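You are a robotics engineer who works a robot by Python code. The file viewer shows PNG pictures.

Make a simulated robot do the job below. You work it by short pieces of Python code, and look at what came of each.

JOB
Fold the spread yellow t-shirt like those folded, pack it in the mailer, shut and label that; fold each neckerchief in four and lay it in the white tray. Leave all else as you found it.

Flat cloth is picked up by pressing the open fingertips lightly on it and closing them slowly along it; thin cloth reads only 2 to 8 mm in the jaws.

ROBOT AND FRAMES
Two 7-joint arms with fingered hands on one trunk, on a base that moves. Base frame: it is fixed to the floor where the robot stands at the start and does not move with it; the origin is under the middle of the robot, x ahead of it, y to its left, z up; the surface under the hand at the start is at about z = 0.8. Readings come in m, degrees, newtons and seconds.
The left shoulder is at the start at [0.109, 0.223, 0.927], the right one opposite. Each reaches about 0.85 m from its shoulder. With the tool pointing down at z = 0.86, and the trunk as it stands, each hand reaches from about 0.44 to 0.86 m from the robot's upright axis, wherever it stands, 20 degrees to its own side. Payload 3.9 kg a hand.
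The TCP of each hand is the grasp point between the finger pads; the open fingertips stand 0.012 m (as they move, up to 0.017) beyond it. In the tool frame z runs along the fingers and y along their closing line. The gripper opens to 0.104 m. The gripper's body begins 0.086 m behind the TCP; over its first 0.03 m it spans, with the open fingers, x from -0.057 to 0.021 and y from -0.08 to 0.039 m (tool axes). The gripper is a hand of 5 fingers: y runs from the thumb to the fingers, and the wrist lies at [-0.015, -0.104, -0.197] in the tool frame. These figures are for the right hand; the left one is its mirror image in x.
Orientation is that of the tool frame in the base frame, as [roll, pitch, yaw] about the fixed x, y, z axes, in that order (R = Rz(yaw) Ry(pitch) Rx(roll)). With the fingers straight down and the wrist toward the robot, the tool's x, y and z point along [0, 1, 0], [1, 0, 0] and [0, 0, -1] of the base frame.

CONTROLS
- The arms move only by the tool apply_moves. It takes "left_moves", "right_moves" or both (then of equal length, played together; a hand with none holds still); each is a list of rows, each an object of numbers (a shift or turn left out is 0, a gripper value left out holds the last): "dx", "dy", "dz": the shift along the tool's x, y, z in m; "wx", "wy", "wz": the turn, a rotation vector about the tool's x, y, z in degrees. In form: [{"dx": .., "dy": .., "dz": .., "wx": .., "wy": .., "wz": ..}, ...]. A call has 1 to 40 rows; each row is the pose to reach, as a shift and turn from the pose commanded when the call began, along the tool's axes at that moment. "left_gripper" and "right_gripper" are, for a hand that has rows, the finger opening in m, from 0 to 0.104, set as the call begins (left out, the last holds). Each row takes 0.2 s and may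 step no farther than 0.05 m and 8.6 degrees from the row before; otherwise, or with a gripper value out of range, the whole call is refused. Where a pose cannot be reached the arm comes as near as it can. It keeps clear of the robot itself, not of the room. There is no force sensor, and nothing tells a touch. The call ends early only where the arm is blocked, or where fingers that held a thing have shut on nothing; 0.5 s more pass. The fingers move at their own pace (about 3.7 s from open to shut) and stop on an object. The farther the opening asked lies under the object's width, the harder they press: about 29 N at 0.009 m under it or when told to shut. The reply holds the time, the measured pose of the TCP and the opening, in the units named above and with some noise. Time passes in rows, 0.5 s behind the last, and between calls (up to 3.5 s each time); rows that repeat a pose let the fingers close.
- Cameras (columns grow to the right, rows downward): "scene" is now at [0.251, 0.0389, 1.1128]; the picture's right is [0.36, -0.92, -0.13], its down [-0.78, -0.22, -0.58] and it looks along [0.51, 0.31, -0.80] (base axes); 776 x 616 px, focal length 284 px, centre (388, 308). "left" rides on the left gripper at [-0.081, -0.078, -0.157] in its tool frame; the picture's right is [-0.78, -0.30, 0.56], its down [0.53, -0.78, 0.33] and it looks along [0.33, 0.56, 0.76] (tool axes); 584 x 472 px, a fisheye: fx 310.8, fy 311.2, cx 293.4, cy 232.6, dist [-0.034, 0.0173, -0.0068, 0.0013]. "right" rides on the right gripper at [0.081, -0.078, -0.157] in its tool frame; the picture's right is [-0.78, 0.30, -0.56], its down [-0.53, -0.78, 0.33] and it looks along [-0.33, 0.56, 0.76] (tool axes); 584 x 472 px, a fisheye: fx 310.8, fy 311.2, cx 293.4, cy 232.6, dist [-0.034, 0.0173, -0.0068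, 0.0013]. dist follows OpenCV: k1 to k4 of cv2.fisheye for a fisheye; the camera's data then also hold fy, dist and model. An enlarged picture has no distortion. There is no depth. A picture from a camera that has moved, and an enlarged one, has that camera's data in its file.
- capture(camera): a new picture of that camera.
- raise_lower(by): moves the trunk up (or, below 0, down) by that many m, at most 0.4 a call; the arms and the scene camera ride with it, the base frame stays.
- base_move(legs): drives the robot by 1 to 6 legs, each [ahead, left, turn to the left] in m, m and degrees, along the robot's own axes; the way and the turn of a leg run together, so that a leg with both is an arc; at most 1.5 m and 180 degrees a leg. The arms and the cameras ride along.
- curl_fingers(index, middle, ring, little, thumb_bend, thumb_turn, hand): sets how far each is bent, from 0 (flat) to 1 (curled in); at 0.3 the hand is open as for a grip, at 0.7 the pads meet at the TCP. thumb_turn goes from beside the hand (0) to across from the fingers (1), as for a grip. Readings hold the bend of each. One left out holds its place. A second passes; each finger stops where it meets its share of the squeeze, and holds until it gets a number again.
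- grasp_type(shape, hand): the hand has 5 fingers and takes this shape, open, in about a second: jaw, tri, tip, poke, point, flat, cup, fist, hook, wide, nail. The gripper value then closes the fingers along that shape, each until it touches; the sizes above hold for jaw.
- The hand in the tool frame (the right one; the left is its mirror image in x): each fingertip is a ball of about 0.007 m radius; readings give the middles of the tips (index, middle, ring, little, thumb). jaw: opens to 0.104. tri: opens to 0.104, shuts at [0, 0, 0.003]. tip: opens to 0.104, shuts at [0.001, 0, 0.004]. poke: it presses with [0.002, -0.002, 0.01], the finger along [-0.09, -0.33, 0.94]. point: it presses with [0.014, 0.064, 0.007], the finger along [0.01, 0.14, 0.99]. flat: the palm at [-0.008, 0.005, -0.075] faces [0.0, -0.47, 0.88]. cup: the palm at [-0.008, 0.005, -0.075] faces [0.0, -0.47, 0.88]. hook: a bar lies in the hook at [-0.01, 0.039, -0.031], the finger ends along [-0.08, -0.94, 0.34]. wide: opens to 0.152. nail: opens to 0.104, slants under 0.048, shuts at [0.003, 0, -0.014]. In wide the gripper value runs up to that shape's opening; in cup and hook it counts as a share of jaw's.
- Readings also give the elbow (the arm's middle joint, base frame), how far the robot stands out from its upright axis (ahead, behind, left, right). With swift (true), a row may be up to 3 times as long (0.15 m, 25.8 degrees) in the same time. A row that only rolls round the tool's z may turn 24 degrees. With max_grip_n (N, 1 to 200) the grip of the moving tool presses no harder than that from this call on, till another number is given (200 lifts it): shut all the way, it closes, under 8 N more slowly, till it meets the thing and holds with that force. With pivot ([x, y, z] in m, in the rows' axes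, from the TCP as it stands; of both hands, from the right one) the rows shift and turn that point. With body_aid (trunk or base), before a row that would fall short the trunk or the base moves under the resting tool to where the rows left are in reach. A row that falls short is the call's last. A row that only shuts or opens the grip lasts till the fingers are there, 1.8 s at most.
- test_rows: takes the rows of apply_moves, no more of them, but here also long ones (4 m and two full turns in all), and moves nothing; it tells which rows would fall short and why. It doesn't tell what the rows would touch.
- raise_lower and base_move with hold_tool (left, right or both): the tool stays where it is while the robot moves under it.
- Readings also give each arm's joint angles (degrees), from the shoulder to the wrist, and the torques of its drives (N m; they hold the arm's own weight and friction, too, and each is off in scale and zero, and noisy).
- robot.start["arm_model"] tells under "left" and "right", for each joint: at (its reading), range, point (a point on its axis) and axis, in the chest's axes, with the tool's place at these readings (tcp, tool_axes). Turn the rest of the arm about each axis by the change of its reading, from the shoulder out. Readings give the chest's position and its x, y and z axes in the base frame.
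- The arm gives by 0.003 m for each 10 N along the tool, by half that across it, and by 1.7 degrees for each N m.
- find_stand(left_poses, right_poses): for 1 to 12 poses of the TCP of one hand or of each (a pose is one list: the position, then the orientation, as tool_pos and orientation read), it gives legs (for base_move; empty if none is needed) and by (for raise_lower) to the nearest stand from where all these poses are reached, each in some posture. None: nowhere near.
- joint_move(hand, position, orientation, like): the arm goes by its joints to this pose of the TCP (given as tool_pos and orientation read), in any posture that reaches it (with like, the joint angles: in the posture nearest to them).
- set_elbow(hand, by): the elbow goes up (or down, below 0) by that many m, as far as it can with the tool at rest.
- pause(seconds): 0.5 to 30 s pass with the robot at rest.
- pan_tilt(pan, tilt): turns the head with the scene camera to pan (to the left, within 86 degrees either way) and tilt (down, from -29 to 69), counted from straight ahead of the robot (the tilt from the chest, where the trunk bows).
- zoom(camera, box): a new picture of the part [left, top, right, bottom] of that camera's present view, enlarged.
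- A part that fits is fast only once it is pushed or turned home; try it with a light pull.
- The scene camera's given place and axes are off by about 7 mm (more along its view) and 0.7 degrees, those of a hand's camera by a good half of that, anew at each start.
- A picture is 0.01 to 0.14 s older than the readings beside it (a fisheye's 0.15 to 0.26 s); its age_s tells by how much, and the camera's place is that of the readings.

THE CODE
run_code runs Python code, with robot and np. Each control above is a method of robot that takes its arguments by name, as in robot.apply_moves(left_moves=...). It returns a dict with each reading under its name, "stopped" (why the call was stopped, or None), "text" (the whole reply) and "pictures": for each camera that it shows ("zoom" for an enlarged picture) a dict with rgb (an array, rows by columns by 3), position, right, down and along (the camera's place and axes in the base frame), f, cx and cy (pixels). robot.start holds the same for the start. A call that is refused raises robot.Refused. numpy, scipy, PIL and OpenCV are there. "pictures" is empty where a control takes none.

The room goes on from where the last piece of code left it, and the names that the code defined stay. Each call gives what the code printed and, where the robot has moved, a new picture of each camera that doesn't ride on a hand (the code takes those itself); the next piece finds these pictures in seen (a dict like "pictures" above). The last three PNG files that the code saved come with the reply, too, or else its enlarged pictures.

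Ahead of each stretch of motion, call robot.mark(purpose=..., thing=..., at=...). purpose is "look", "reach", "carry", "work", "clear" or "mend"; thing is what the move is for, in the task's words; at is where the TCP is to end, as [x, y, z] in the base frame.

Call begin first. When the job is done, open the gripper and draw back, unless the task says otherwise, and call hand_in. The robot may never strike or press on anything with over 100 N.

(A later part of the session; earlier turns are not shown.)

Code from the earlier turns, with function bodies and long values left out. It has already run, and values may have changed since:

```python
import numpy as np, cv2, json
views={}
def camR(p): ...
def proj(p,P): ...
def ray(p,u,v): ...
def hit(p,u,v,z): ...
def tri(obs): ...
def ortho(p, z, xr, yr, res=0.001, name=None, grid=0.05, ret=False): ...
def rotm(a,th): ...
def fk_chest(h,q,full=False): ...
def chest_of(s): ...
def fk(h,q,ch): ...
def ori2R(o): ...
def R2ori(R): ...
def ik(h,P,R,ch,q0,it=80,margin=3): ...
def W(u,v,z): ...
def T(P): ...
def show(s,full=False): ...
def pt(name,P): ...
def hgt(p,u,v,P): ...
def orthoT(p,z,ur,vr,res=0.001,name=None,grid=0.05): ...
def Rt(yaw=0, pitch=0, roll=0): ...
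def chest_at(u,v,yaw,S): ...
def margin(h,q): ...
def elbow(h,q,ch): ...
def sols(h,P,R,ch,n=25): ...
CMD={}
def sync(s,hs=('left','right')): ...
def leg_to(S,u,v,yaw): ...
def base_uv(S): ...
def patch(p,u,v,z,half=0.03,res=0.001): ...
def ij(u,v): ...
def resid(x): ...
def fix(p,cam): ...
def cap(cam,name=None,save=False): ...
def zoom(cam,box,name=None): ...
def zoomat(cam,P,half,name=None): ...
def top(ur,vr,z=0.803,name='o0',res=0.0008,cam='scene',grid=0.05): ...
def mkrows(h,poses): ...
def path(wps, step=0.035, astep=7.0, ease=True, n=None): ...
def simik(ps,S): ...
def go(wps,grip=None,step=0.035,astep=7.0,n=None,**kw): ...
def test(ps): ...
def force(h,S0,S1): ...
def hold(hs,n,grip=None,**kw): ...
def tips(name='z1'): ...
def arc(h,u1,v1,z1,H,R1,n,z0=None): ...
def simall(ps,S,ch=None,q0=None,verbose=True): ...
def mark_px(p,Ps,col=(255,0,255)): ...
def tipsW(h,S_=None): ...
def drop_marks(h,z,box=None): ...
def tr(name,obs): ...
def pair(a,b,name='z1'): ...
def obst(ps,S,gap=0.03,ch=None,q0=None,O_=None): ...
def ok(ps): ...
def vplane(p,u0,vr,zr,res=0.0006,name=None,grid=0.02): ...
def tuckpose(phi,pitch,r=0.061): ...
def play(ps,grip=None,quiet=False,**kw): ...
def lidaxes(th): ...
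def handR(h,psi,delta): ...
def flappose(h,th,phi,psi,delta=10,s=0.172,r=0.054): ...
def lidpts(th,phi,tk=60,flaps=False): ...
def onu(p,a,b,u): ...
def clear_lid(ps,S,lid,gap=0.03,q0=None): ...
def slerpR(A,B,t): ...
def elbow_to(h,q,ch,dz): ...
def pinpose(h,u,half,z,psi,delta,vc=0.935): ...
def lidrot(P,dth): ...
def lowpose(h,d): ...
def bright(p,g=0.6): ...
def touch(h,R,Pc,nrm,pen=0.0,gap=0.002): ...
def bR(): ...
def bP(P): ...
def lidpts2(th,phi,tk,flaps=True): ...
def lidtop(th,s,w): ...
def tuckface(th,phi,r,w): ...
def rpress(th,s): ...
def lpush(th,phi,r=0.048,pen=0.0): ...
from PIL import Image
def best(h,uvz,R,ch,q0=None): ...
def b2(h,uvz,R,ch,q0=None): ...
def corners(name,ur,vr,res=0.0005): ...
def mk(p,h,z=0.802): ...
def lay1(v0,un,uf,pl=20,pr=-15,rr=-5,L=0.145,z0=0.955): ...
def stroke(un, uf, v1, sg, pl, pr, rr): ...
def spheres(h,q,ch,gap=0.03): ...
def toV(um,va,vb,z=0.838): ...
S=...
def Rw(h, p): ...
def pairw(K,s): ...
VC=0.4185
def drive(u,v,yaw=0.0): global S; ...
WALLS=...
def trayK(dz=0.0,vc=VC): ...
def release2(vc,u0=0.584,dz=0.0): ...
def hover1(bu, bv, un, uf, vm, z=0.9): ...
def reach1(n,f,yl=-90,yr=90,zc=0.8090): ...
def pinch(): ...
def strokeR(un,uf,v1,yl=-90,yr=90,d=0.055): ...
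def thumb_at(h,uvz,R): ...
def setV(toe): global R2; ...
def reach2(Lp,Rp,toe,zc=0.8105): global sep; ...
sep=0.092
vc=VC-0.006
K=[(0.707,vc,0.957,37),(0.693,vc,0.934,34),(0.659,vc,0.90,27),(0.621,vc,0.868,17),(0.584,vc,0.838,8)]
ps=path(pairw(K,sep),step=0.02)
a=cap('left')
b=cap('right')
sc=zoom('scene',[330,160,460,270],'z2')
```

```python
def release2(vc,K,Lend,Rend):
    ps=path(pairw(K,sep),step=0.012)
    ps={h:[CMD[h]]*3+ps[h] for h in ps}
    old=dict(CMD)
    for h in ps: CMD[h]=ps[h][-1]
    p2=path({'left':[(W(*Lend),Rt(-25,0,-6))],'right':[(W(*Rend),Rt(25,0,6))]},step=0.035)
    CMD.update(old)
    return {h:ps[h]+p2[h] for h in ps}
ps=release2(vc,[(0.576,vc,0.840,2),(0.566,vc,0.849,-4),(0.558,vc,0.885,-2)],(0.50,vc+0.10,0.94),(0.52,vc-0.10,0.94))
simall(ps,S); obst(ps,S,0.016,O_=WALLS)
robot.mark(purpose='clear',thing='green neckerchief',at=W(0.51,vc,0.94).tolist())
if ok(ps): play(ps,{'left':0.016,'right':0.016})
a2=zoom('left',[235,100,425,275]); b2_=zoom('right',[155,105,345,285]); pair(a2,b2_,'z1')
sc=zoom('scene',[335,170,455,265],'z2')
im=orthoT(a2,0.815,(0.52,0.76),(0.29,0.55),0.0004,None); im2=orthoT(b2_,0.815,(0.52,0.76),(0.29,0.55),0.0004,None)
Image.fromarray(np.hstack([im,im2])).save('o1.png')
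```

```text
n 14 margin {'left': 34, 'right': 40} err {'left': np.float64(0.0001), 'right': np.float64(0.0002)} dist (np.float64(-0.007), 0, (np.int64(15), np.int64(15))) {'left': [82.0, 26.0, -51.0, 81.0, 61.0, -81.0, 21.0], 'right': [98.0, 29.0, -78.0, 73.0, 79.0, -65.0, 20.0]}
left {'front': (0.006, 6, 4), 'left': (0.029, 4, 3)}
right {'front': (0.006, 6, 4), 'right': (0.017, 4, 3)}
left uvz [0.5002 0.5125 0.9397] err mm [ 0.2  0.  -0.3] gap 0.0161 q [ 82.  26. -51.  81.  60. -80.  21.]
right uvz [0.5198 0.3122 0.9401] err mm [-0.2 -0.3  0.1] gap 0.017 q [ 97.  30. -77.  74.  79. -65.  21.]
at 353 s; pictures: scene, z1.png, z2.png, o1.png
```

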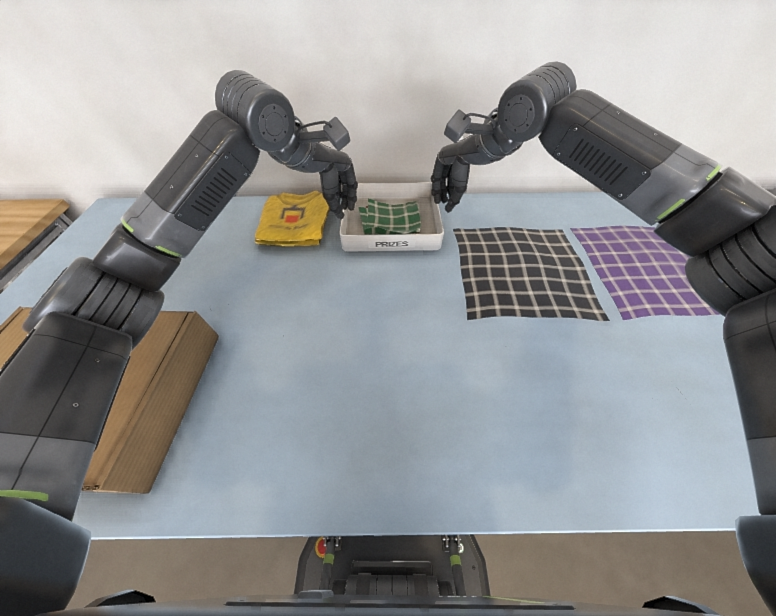

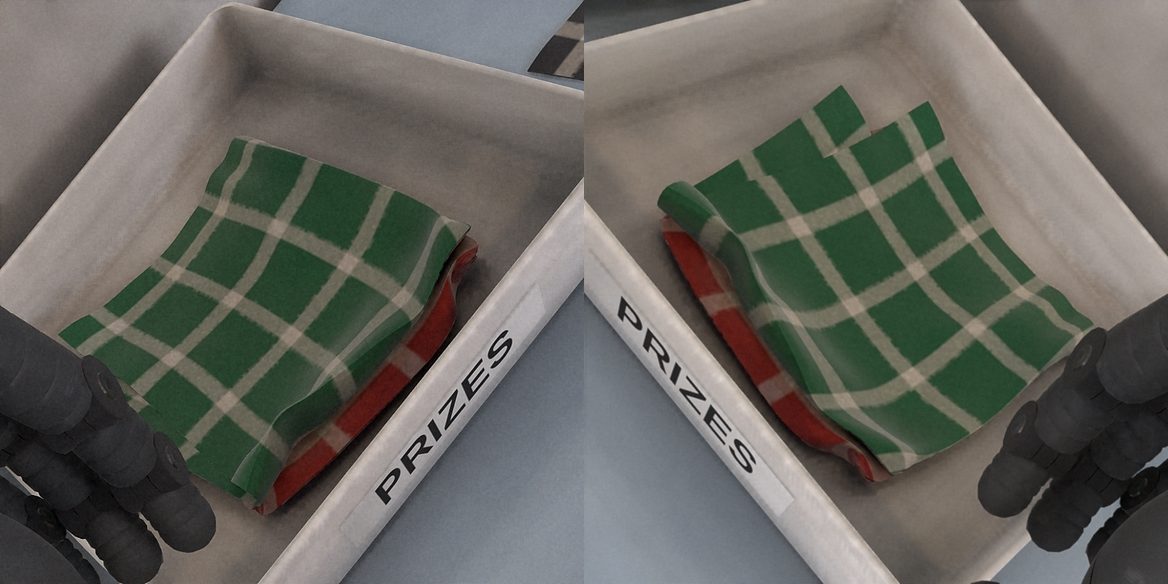

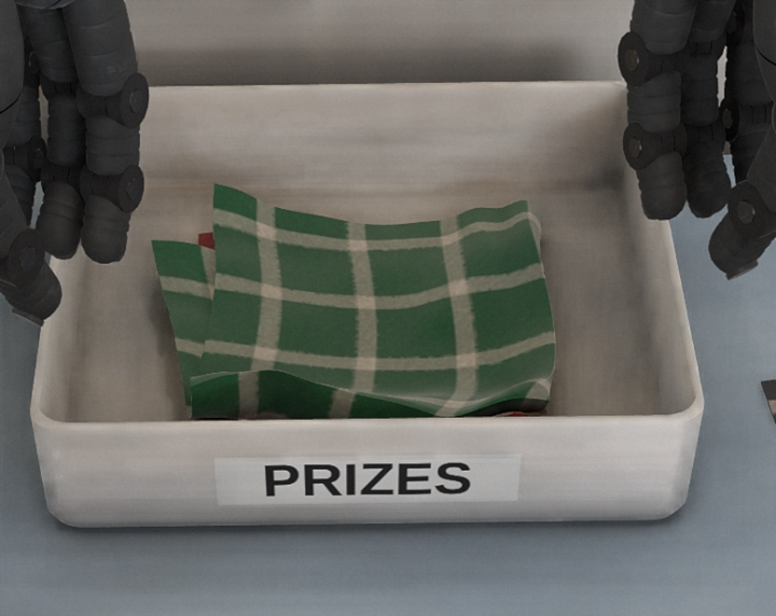

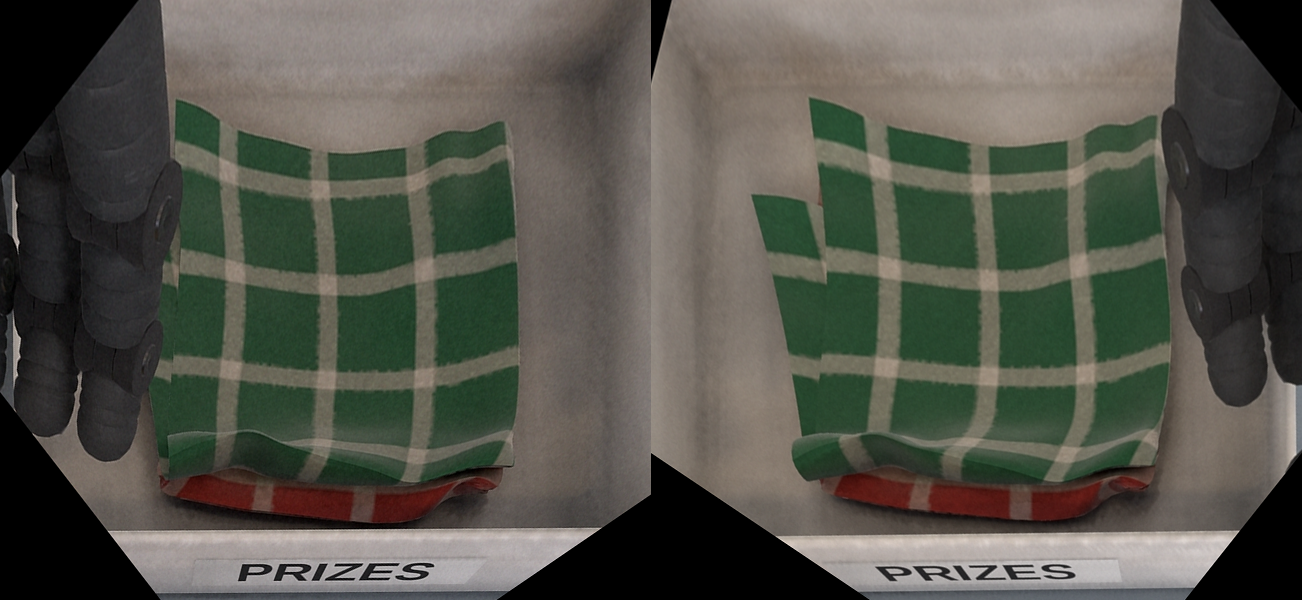

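```python
for nm,obs in dict(topfarleft=[(a2,59,334),(b2_,927-584,100),(sc,215,183)],lowleft=[(b2_,841-584,84),(sc,152,240)],farright=[(a2,236,137),(sc,527,200)],nearright=[(a2,470,226),(b2_,893-584,472),(sc,551,400)],
   roll=[(a2,232,482),(b2_,680-584,182),(sc,193,378)],mid=[(a2,232,300),(b2_,917-584,268),(sc,363,302)],nearmid=[(a2,228,400),(b2_,799-584,228),(sc,265,353)]).items(): tr(nm,obs)
top((0.28,0.66),(-0.08,0.32),z=0.802,name='o0',res=0.0005)
```

```text
topfarleft [0.7043 0.4794 0.8302] [0.001  0.0007 0.0004]
lowleft [0.6731 0.5041 0.8253] [0.0001 0.0001]
farright [0.7087 0.3486 0.8177] [0.0008 0.0008]
nearright [0.569  0.349  0.8253] [0.0012 0.0005 0.0009]
roll [0.5712 0.4827 0.8355] [0.001  0.0008 0.0008]
mid [0.6529 0.4177 0.8085] [0.0013 0.001  0.0006]
nearmid [0.6141 0.4567 0.8132] [0.0005 0.0006 0.0007]
at 353 s; pictures: o0.png
```

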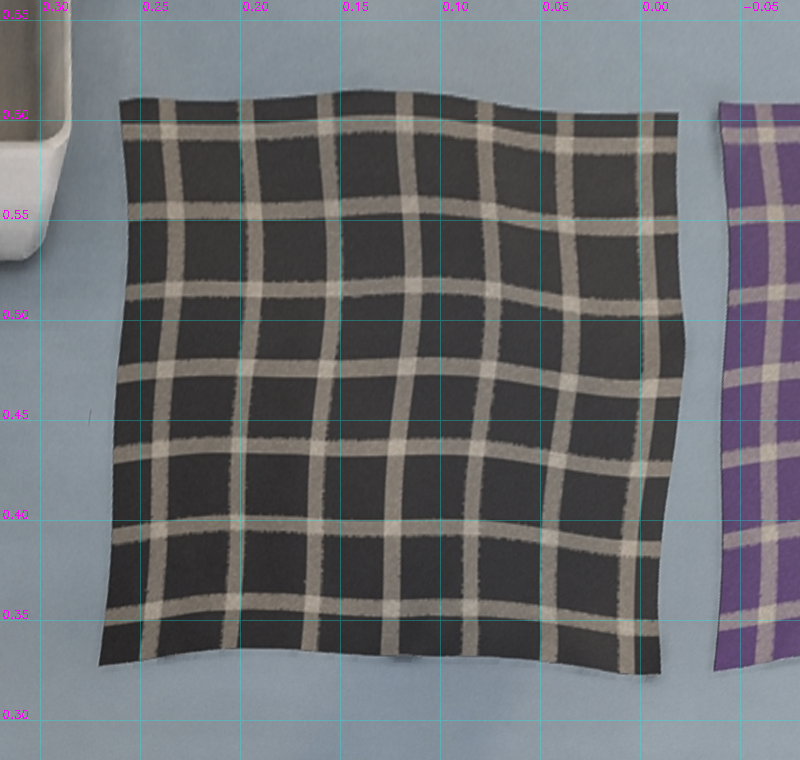

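```python
for bu,bv in ((-0.12,0.22),(-0.12,-0.05)):
    ch=chest_at(bu,bv,0,S); vm=0.125 if bv>0 else -0.178
    for yr in (72,78,84):
        print(bu,bv,yr,b2('right',(0.586,vm,0.81),Rt(yr,0,0),ch),b2('right',(0.57,vm,0.875),Rt(yr,0,0),ch),b2('left',(0.355,vm,0.81),Rt(-90,0,0),ch))
p=views.get('scene_green') 
# base outline from an earlier picture (pixel positions are the same at this trunk height and head pose)
p=cap('scene'); bb=base_uv(S)
for x,y in [(392,472),(420,476),(445,489),(466,511),(480,540),(488,575),(490,595)]:
    print([np.round(T(hit(p,x,y,z))[:2]-bb[:2],3).tolist() for z in (0.1,0.25)])
```

```text
-0.12 0.22 72 (10, 0.062, [90, 3, -68, 12, 102, -71, -71]) (25, 0.0, [93, 10, -70, 27, 102, -75, -59]) (34, 0.0, [70, 11, -63, 85, 76, -73, -27])
-0.12 0.22 78 (18, 0.018, [89, 7, -72, 20, 106, -72, -72]) (5, 0.001, [97, 1, -68, 7, 103, -80, -75]) (34, 0.0, [70, 11, -63, 85, 76, -73, -27])
-0.12 0.22 84 (18, 0.027, [89, 7, -72, 20, 106, -75, -77]) (17, 0.012, [95, 6, -72, 19, 107, -81, -74]) (34, 0.0, [70, 11, -63, 85, 76, -73, -27])
-0.12 -0.05 72 (9, 0.068, [90, 5, -67, 11, 102, -73, -74]) (26, 0.0, [93, 13, -69, 28, 102, -76, -62]) (29, 0.0, [72, 6, -64, 81, 75, -72, -26])
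-0.12 -0.05 78 (19, 0.017, [89, 10, -73, 21, 108, -73, -74]) (5, 0.001, [97, 4, -68, 7, 104, -82, -77]) (29, 0.0, [72, 6, -64, 81, 75, -72, -26])
-0.12 -0.05 84 (18, 0.027, [89, 10, -71, 20, 107, -77, -80]) (3, 0.012, [97, 2, -71, 5, 107, -86, -84]) (29, 0.0, [72, 6, -64, 81, 75, -72, -26])
[[0.275, -0.005], [0.259, -0.005]]
[[0.263, -0.105], [0.248, -0.092]]
[[0.223, -0.189], [0.213, -0.165]]
[[0.16, -0.252], [0.159, -0.22]]
[[0.085, -0.284], [0.093, -0.248]]
[[0.003, -0.292], [0.021, -0.255]]
[[-0.04, -0.289], [-0.016, -0.252]]
at 353 s; pictures: none, as the robot has not moved
```

```python
robot.mark(purpose='reach',thing='black neckerchief',at=W(0.355,0.13,0.81).tolist())
drive(-0.137,0.205)
top((0.28,0.66),(-0.08,0.32),z=0.802,name='o0',res=0.0005)
```

```text
None [-0.135  0.201 -0.3  ] -0.3 355.6
left [0.4954 0.2944 0.9397] 0.0161
right [0.5159 0.0945 0.9399] 0.017
at 356 s; pictures: scene, o0.png
```

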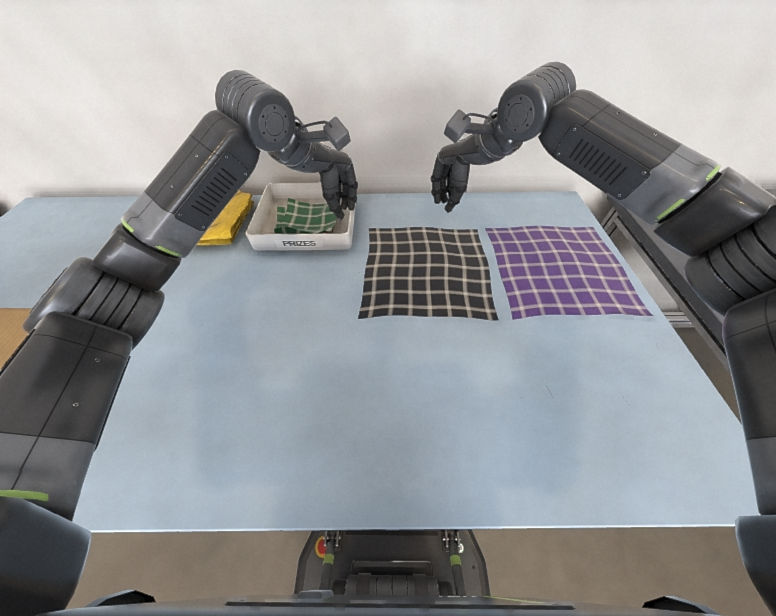

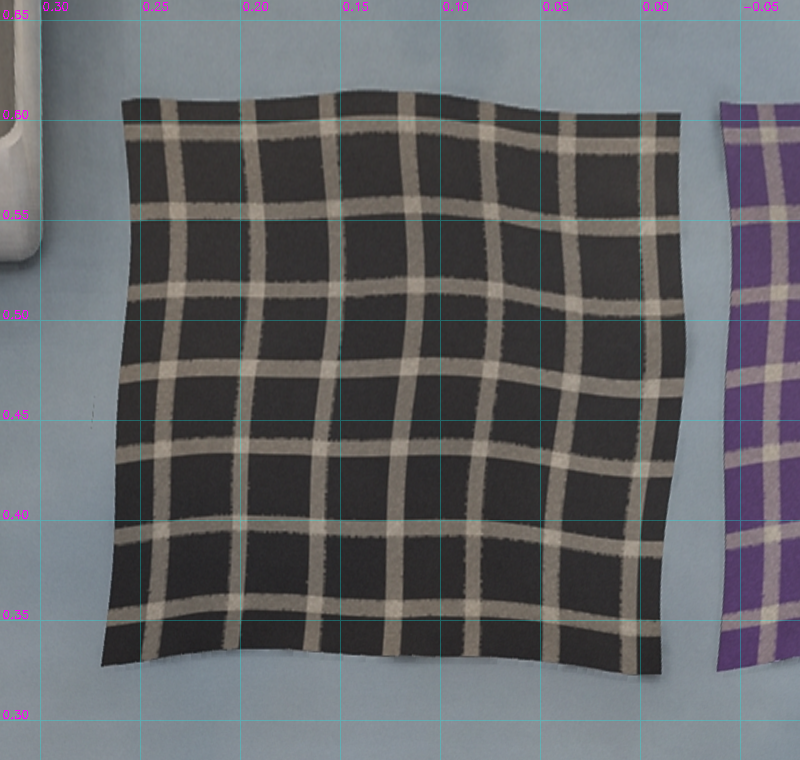

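```python
def reachL(n,rwait,yl=-92,zc=0.8100):
    l0,r0=T(CMD['left'][0]),T(CMD['right'][0]); RL=Rt(yl,0,0); rw=np.array(rwait)
    return path({'left':[(W(l0[0]*0.3+n[0]*0.7,l0[1]*0.55+n[1]*0.45,0.90),Rt(-25*0.4+yl*0.6,0,-2)),(W(n[0],n[1],0.838),RL),(W(n[0],n[1],zc),RL)],
                 'right':[(W(*(r0*0.5+rw*0.5)),Rt(52,0,3)),(W(*(r0*0.05+rw*0.95)),Rt(80,0,0)),(W(*rw),Rt(84,0,0))]},step=0.034,astep=6.5)
n_=(0.352,0.1275)
ps=reachL(n_,(0.515,0.105,0.90)); simall(ps,S); obst(ps,S,0.046,O_=WALLS)
if ok(ps):
    play(ps,{'left':0.046,'right':0.046})
    hold(['left'],1,{'left':0.0},max_grip_n=6); print(S['left_fingertips'])
    top((0.28,0.66),(-0.08,0.32),z=0.802,name='o0',res=0.0005)
    a=zoom('left',[200,130,460,440],'z1')
```

```text
n 13 margin {'left': 35, 'right': 33} err {'left': np.float64(0.0002), 'right': np.float64(0.0002)} dist (np.float64(0.081), 8, (np.int64(11), np.int64(10))) {'left': [70.0, 12.0, -61.0, 83.0, 78.0, -75.0, -33.0], 'right': [94.0, 15.0, -69.0, 38.0, 104.0, -82.0, -63.0]}
left {}
right {}
left uvz [0.3514 0.1265 0.8122] err mm [-0.6 -1.   2.2] gap 0.0443 q [ 70.  12. -60.  83.  78. -76. -32.]
right uvz [0.515  0.1044 0.9003] err mm [-0.  -0.6  0.3] gap 0.0459 q [ 93.  15. -66.  38. 102. -83. -63.]
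left uvz [0.3515 0.1268 0.8132] err mm [-0.5 -0.7  3.2] gap 0.0 q [ 70.  12. -60.  83.  78. -76. -32.]
[[-0.0058, 0.0036, 0.0051], [0.0118, 0.0012, 0.0057], [0.0272, -0.0006, 0.0011], [0.0431, 0.002, -0.0131], [-0.0007, -0.0102, 0.0037]]
at 361 s; pictures: scene, o0.png, z1.png
```

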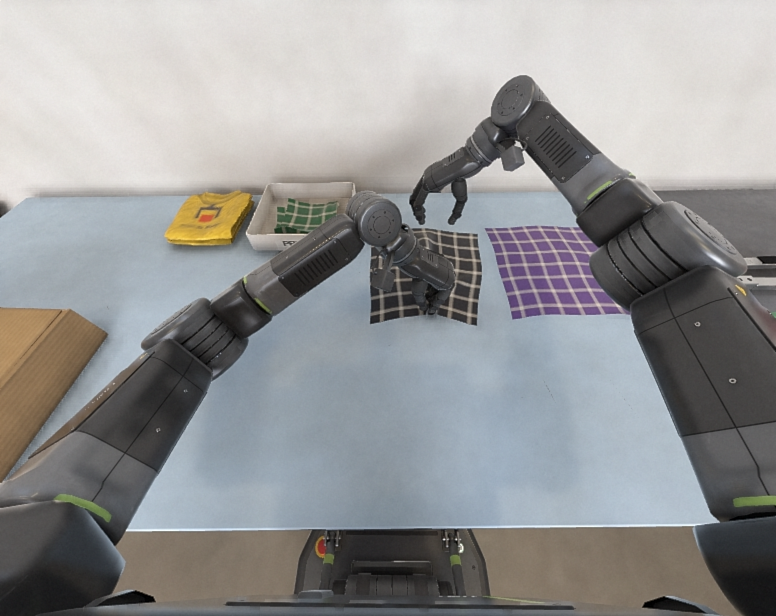

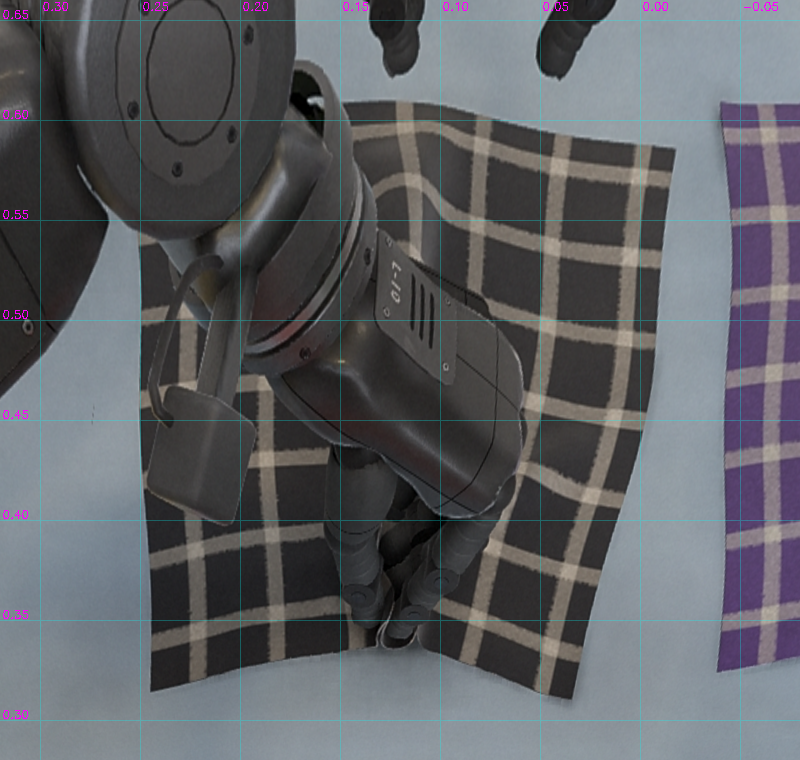

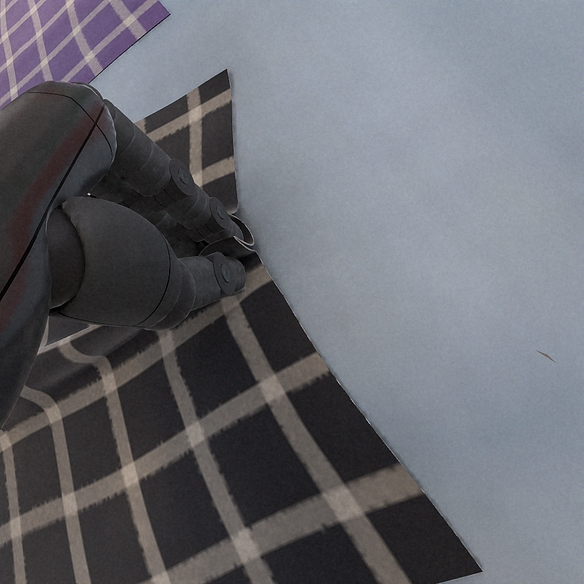

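```python
robot.mark(purpose='work',thing='black neckerchief',at=W(0.242,0.1275,0.82).tolist())
ps=path({'left':[(W(0.33,0.1275,0.819),Rt(-91,0,0)),(W(0.242,0.1275,0.820),Rt(-90,0,0))],'right':[(W(0.508,0.108,0.89),Rt(86,0,0)),(W(0.476,0.124,0.848),Rt(90,0,0))]},step=0.022)
simall(ps,S)
if ok(ps): play(ps,max_grip_n=15)
top((0.18,0.56),(-0.08,0.32),z=0.802,name='o0',res=0.0005)
b=zoom('right',[60,100,400,440],'z1'); orthoT(b,0.802,(0.38,0.54),(-0.04,0.28),0.0004,'o1',0.02); print(S['right_fingertips'])
```

```text
n 7 margin {'left': 35, 'right': 32} err {'left': np.float64(0.0001), 'right': np.float64(0.0003)} dist (np.float64(0.1), 0, (np.int64(14), np.int64(10))) {'left': [64.0, 18.0, -62.0, 109.0, 70.0, -77.0, -11.0], 'right': [86.0, 19.0, -67.0, 53.0, 101.0, -79.0, -61.0]}
left uvz [0.2412 0.1279 0.8204] err mm [-0.8  0.4  0.4] gap 0.0 q [ 65.  18. -63. 110.  70. -77. -10.]
right uvz [0.476  0.1236 0.8479] err mm [-0.  -0.4 -0.1] gap 0.0459 q [ 86.  20. -69.  53. 103. -78. -62.]
[[0.0049, 0.0305, 0.0018], [-0.0109, 0.0304, 0.0048], [-0.0285, 0.0308, 0.0014], [-0.0422, 0.0336, -0.0119], [-0.0006, -0.031, 0.0031]]
at 363 s; pictures: scene, o0.png, z1.png, o1.png
```

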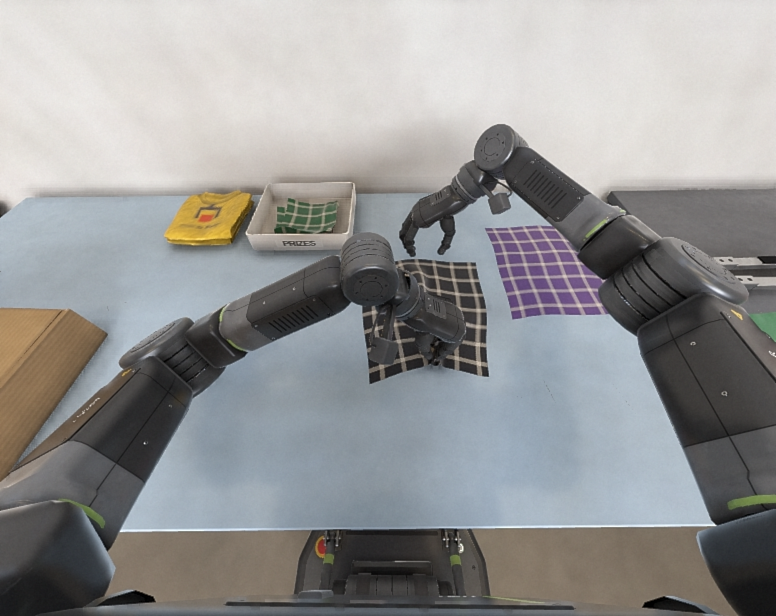

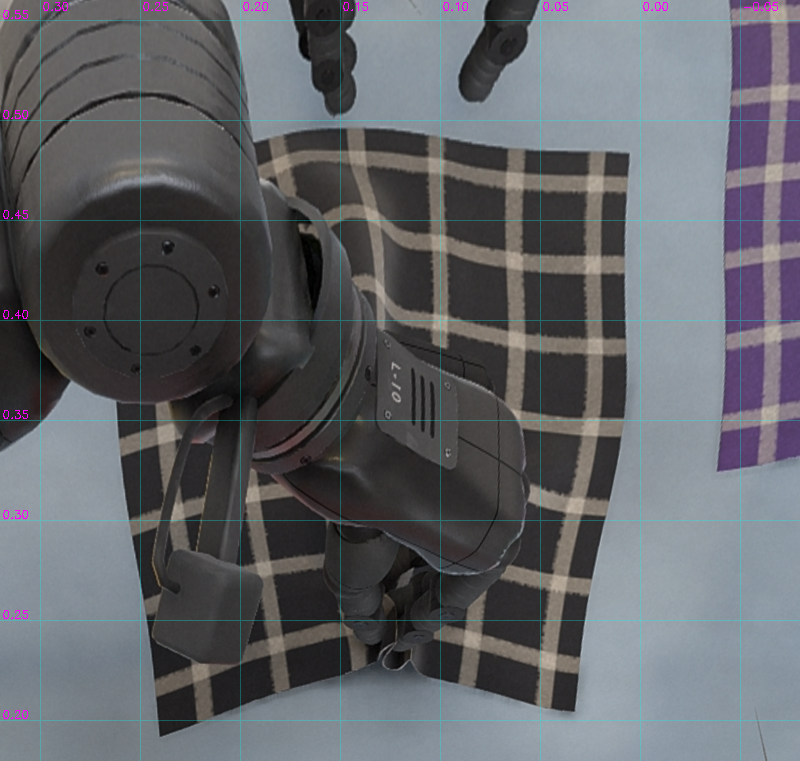

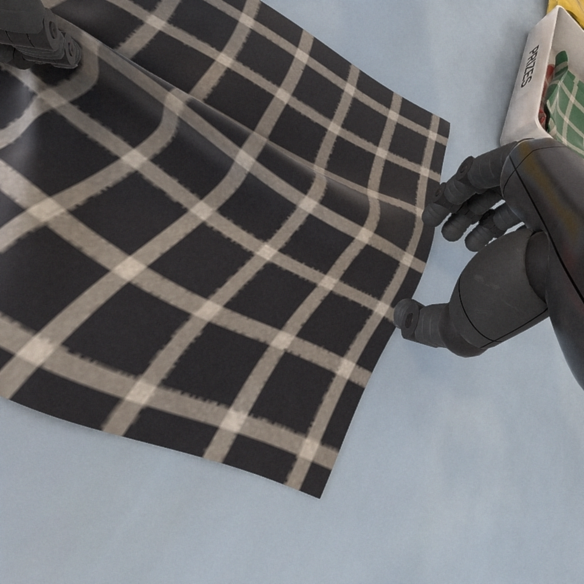

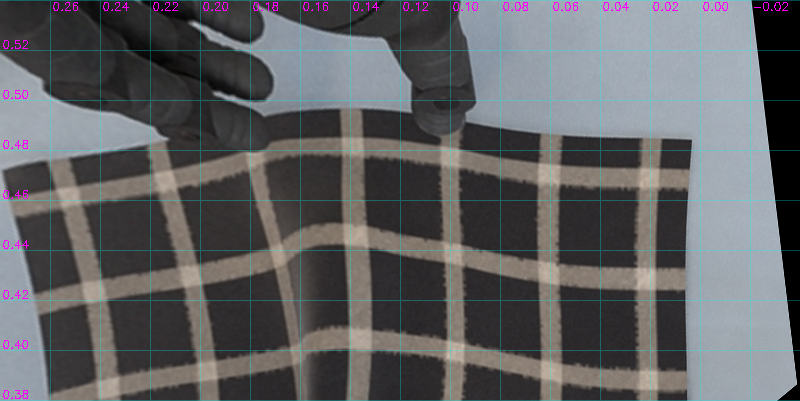

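```python
f_=(0.468,0.145); RR=Rt(92,0,0)
robot.mark(purpose='reach',thing='black neckerchief',at=W(*f_,0.81).tolist())
ps=path({'right':[(W(f_[0]+0.001,f_[1]-0.002,0.826),RR),(W(*f_,0.8098),RR)]},step=0.018)
if ok(ps):
    play(ps)
    hold(['right'],1,{'right':0.0},max_grip_n=6); print(S['right_fingertips'])
    top((0.18,0.56),(-0.08,0.32),z=0.802,name='o0',res=0.0005)
    b=zoom('right',[60,100,400,440],'z1'); orthoT(b,0.802,(0.38,0.54),(-0.04,0.28),0.0004,'o1',0.02)
```

```text
right uvz [0.4675 0.1447 0.8122] err mm [-0.5 -0.3  2.4] gap 0.0462 q [ 83.  17. -69.  53. 101. -76. -63.]
right uvz [0.468  0.1451 0.8131] err mm [0.  0.1 3.3] gap 0.0 q [ 83.  17. -69.  53. 101. -76. -63.]
[[0.0057, 0.0056, 0.0045], [-0.0106, 0.0023, 0.0047], [-0.0278, -0.0007, 0.001], [-0.0426, 0.0008, -0.0117], [-0.0005, -0.0076, 0.0038]]
at 367 s; pictures: scene, o0.png, z1.png, o1.png
```

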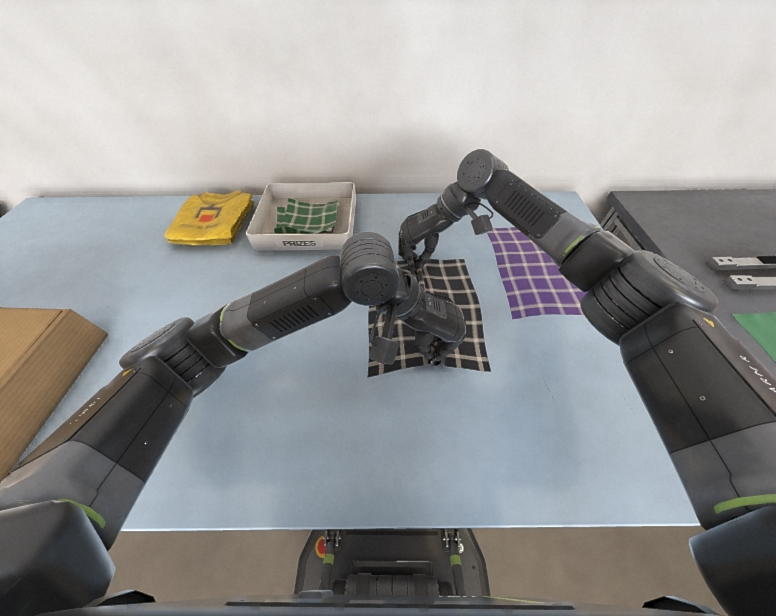

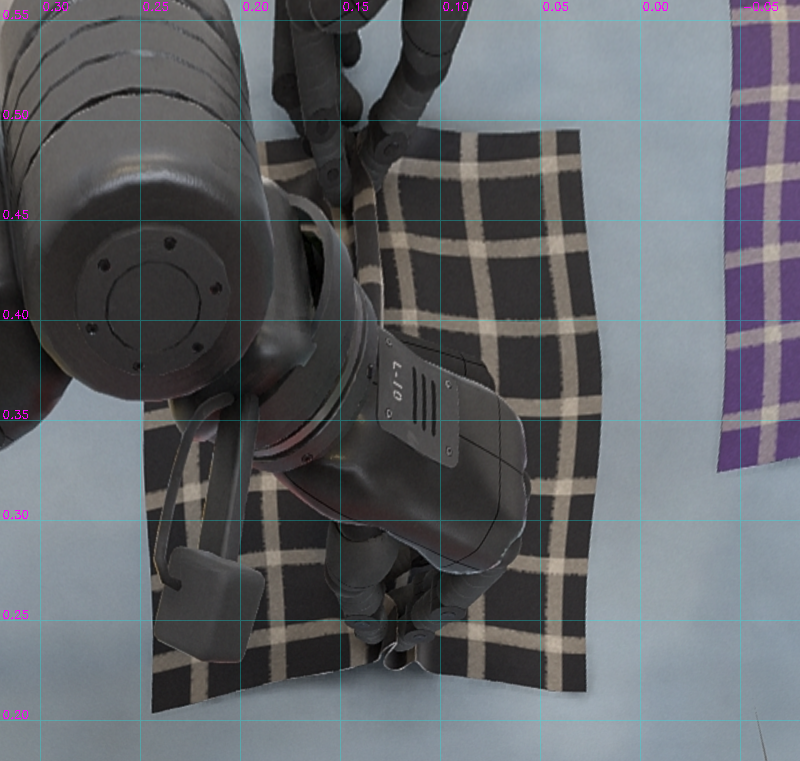

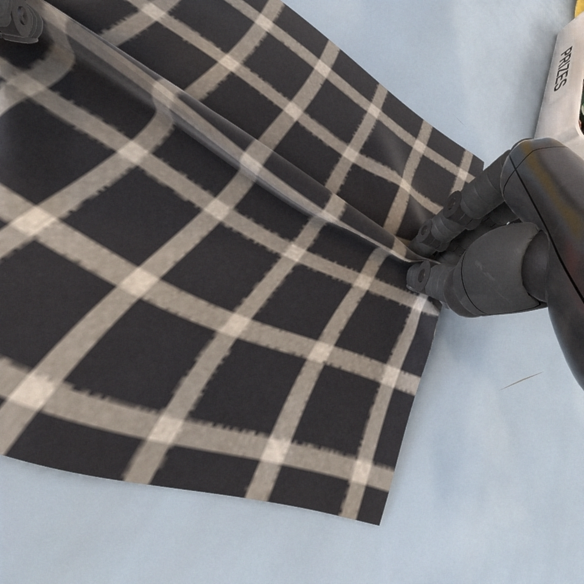

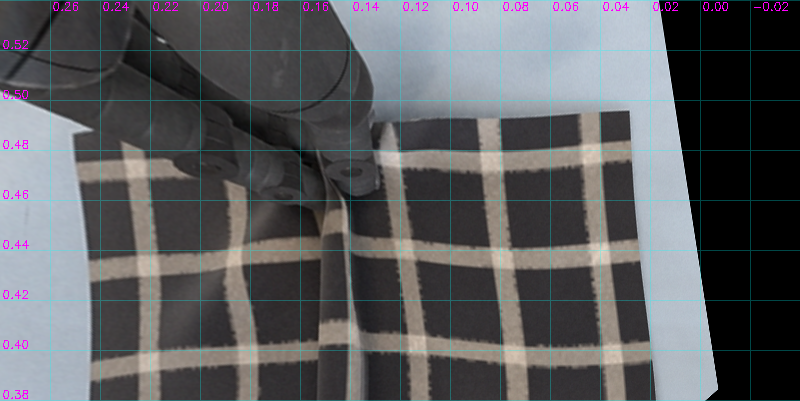

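```python
RL,RR=Rt(-90,0,0),Rt(90,0,0); un,uf=0.230,0.4595
robot.mark(purpose='work',thing='black neckerchief',at=W(0.345,0.115,0.955).tolist())
ps=path({'left':[(W(0.239,0.126,0.875),RL),(W(un,0.115,0.955),RL)],'right':[(W(0.467,0.135,0.875),RR),(W(uf,0.115,0.955),RR)]},step=0.028)
simall(ps,S)
if ok(ps): play(ps,max_grip_n=15)
zoom('scene',[370,190,570,380],'z2')
a=cap('left'); b=cap('right'); pair(a,b,'z1')
```

```text
n 7 margin {'left': 27, 'right': 29} err {'left': np.float64(0.0002), 'right': np.float64(0.0001)} dist (np.float64(0.092), 0, (np.int64(11), np.int64(15))) {'left': [80.0, 11.0, -55.0, 109.0, 81.0, -88.0, 0.0], 'right': [95.0, 22.0, -66.0, 58.0, 105.0, -86.0, -53.0]}
left uvz [0.2297 0.115  0.9551] err mm [-0.3 -0.   0.1] gap 0.0 q [ 80.  11. -55. 110.  81. -88.   1.]
right uvz [0.4597 0.1146 0.9553] err mm [ 0.2 -0.4  0.3] gap 0.0 q [ 95.  23. -67.  59. 106. -86. -54.]
at 370 s; pictures: scene, z2.png, z1.png
```

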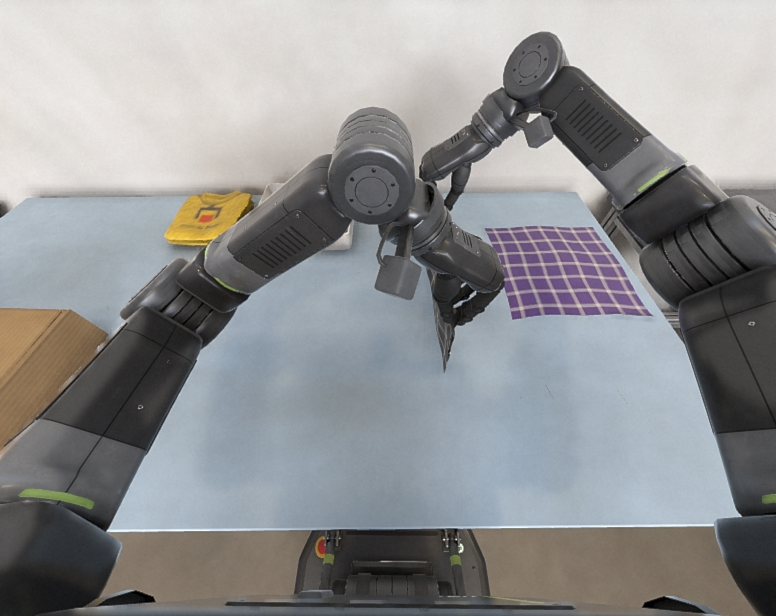

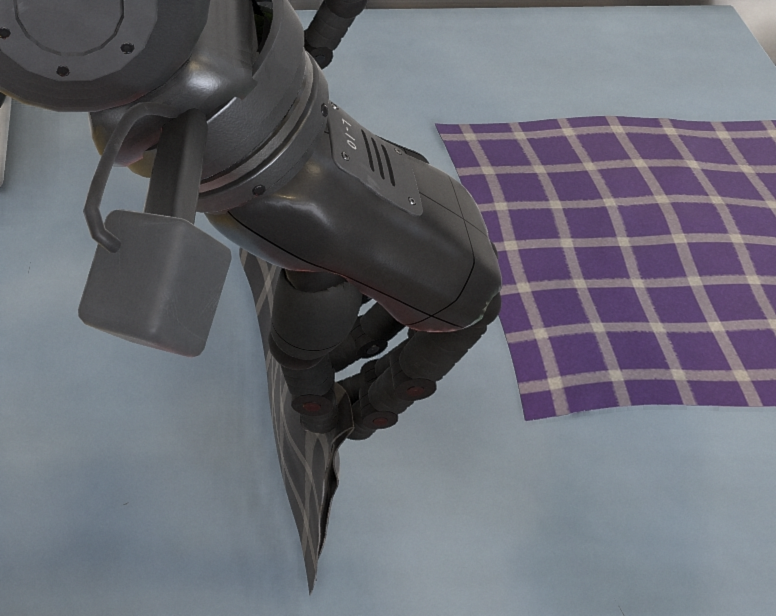

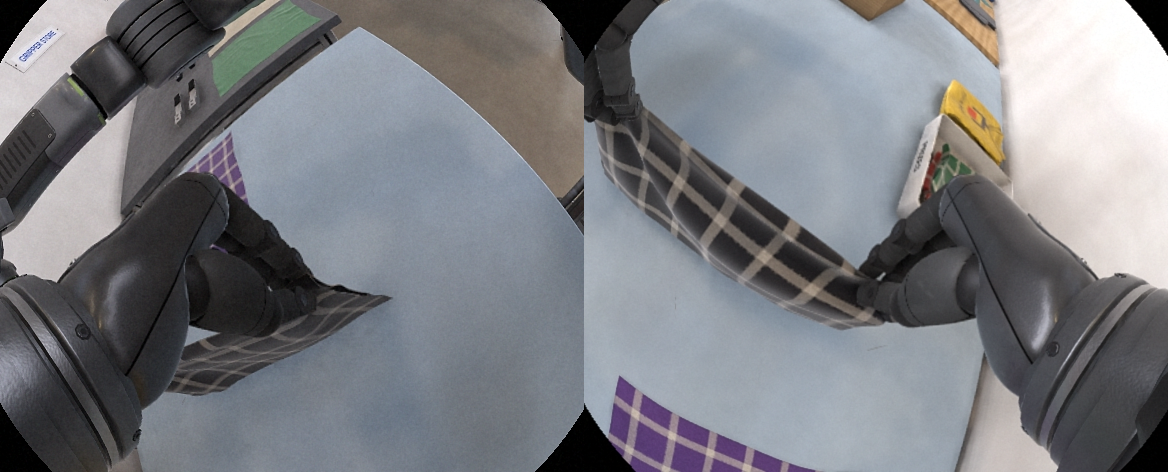

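```python
ps=lay1(0.115,un,uf,pl=20,pr=-14,rr=0,L=0.14)
simall(ps,S); obst(ps,S,0.0,O_=WALLS)
robot.mark(purpose='work',thing='black neckerchief',at=W(0.345,0.255,0.821).tolist())
if ok(ps):
    play(ps)
    top((0.17,0.53),(0.04,0.40),z=0.803,name='o0',res=0.0005)
    a=cap('left'); b=cap('right'); pair(a,b,'z1')
```

```text
n 10 margin {'left': 22, 'right': 19} err {'left': np.float64(0.0002), 'right': np.float64(0.0002)} dist (np.float64(0.102), 0, (np.int64(11), np.int64(15))) {'left': [41.0, 45.0, -41.0, 121.0, 92.0, -63.0, -39.0], 'right': [91.0, -4.0, -79.0, 39.0, 94.0, -76.0, -51.0]}
left {}
right {'front': (0.018, 9, 8), 'right': (0.018, 9, 8)}
left uvz [0.2297 0.2556 0.821 ] err mm [-0.3  0.6  0. ] gap 0.0 q [ 42.  44. -41. 121.  92. -63. -38.]
right uvz [0.459  0.2563 0.8212] err mm [-0.5  1.3  0.2] gap 0.0 q [ 91.  -3. -80.  40.  96. -76. -51.]
at 373 s; pictures: scene, o0.png, z1.png
```

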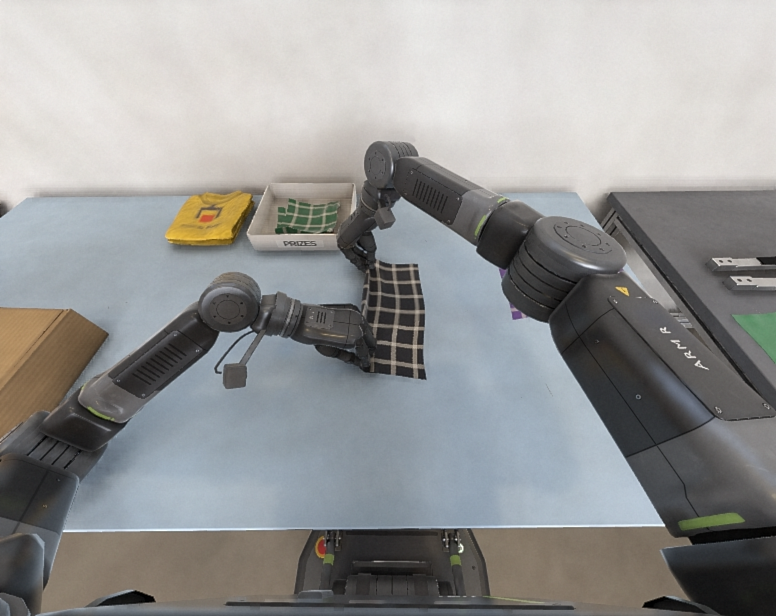

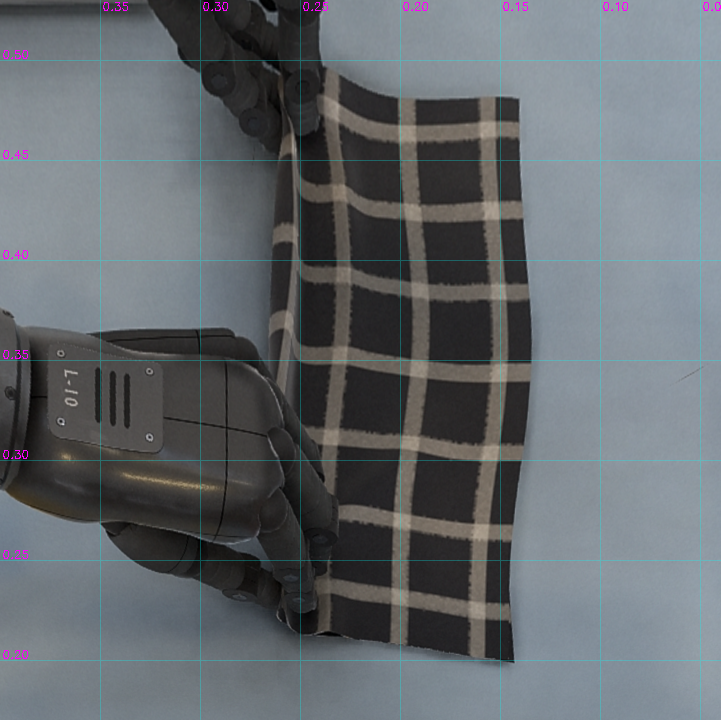

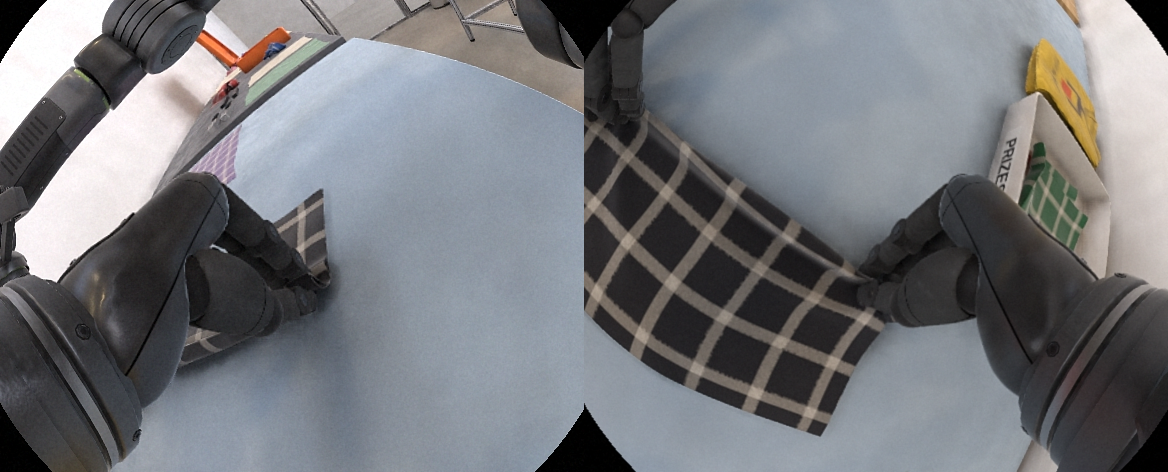

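```python
def strokeL(un,uf,v1,d=0.055):
    ps=path({'left':[(W(un,v1+0.025,0.8175),Rt(-90,5,0)),(W(un,v1+d,0.819),Rt(-90,0,0)),(W(un+0.025,v1+d+0.015,0.865),Rt(-78,0,0))],
             'right':[(W(uf-0.002,v1+0.025,0.8175),Rt(90,0,0)),(W(uf-0.005,v1+d-0.005,0.820),Rt(90,5,0)),(W(uf-0.02,v1+d-0.015,0.865),Rt(80,5,0))]},step=0.018)
    return {h:[CMD[h]]*3+ps[h] for h in ps}
ps=strokeL(un,uf,0.255); simall(ps,S); obst(ps,S,0.024,O_=WALLS)
robot.mark(purpose='clear',thing='black neckerchief',at=W(0.345,0.31,0.865).tolist())
if ok(ps):
    play(ps,{'left':0.024,'right':0.024})
    top((0.17,0.53),(0.04,0.40),z=0.803,name='o0',res=0.0005)
    a=cap('left'); b=cap('right'); pair(a,b,'z1')
```

```text
n 11 margin {'left': 20, 'right': 19} err {'left': np.float64(0.0002), 'right': np.float64(0.0001)} dist (np.float64(0.084), 10, (np.int64(11), np.int64(15))) {'left': [57.0, 49.0, -42.0, 123.0, 85.0, -80.0, -16.0], 'right': [88.0, 8.0, -75.0, 63.0, 96.0, -60.0, -33.0]}
left {}
right {'front': (0.016, 0, 8), 'right': (0.016, 0, 8)}
left uvz [0.2546 0.3253 0.8654] err mm [-0.4  0.3  0.4] gap 0.0229 q [ 58.  48. -42. 124.  86. -80. -15.]
right uvz [0.439  0.2959 0.865 ] err mm [-0.5  0.9  0. ] gap 0.0239 q [ 90.   9. -79.  63. 100. -58. -33.]
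at 377 s; pictures: scene, o0.png, z1.png
```

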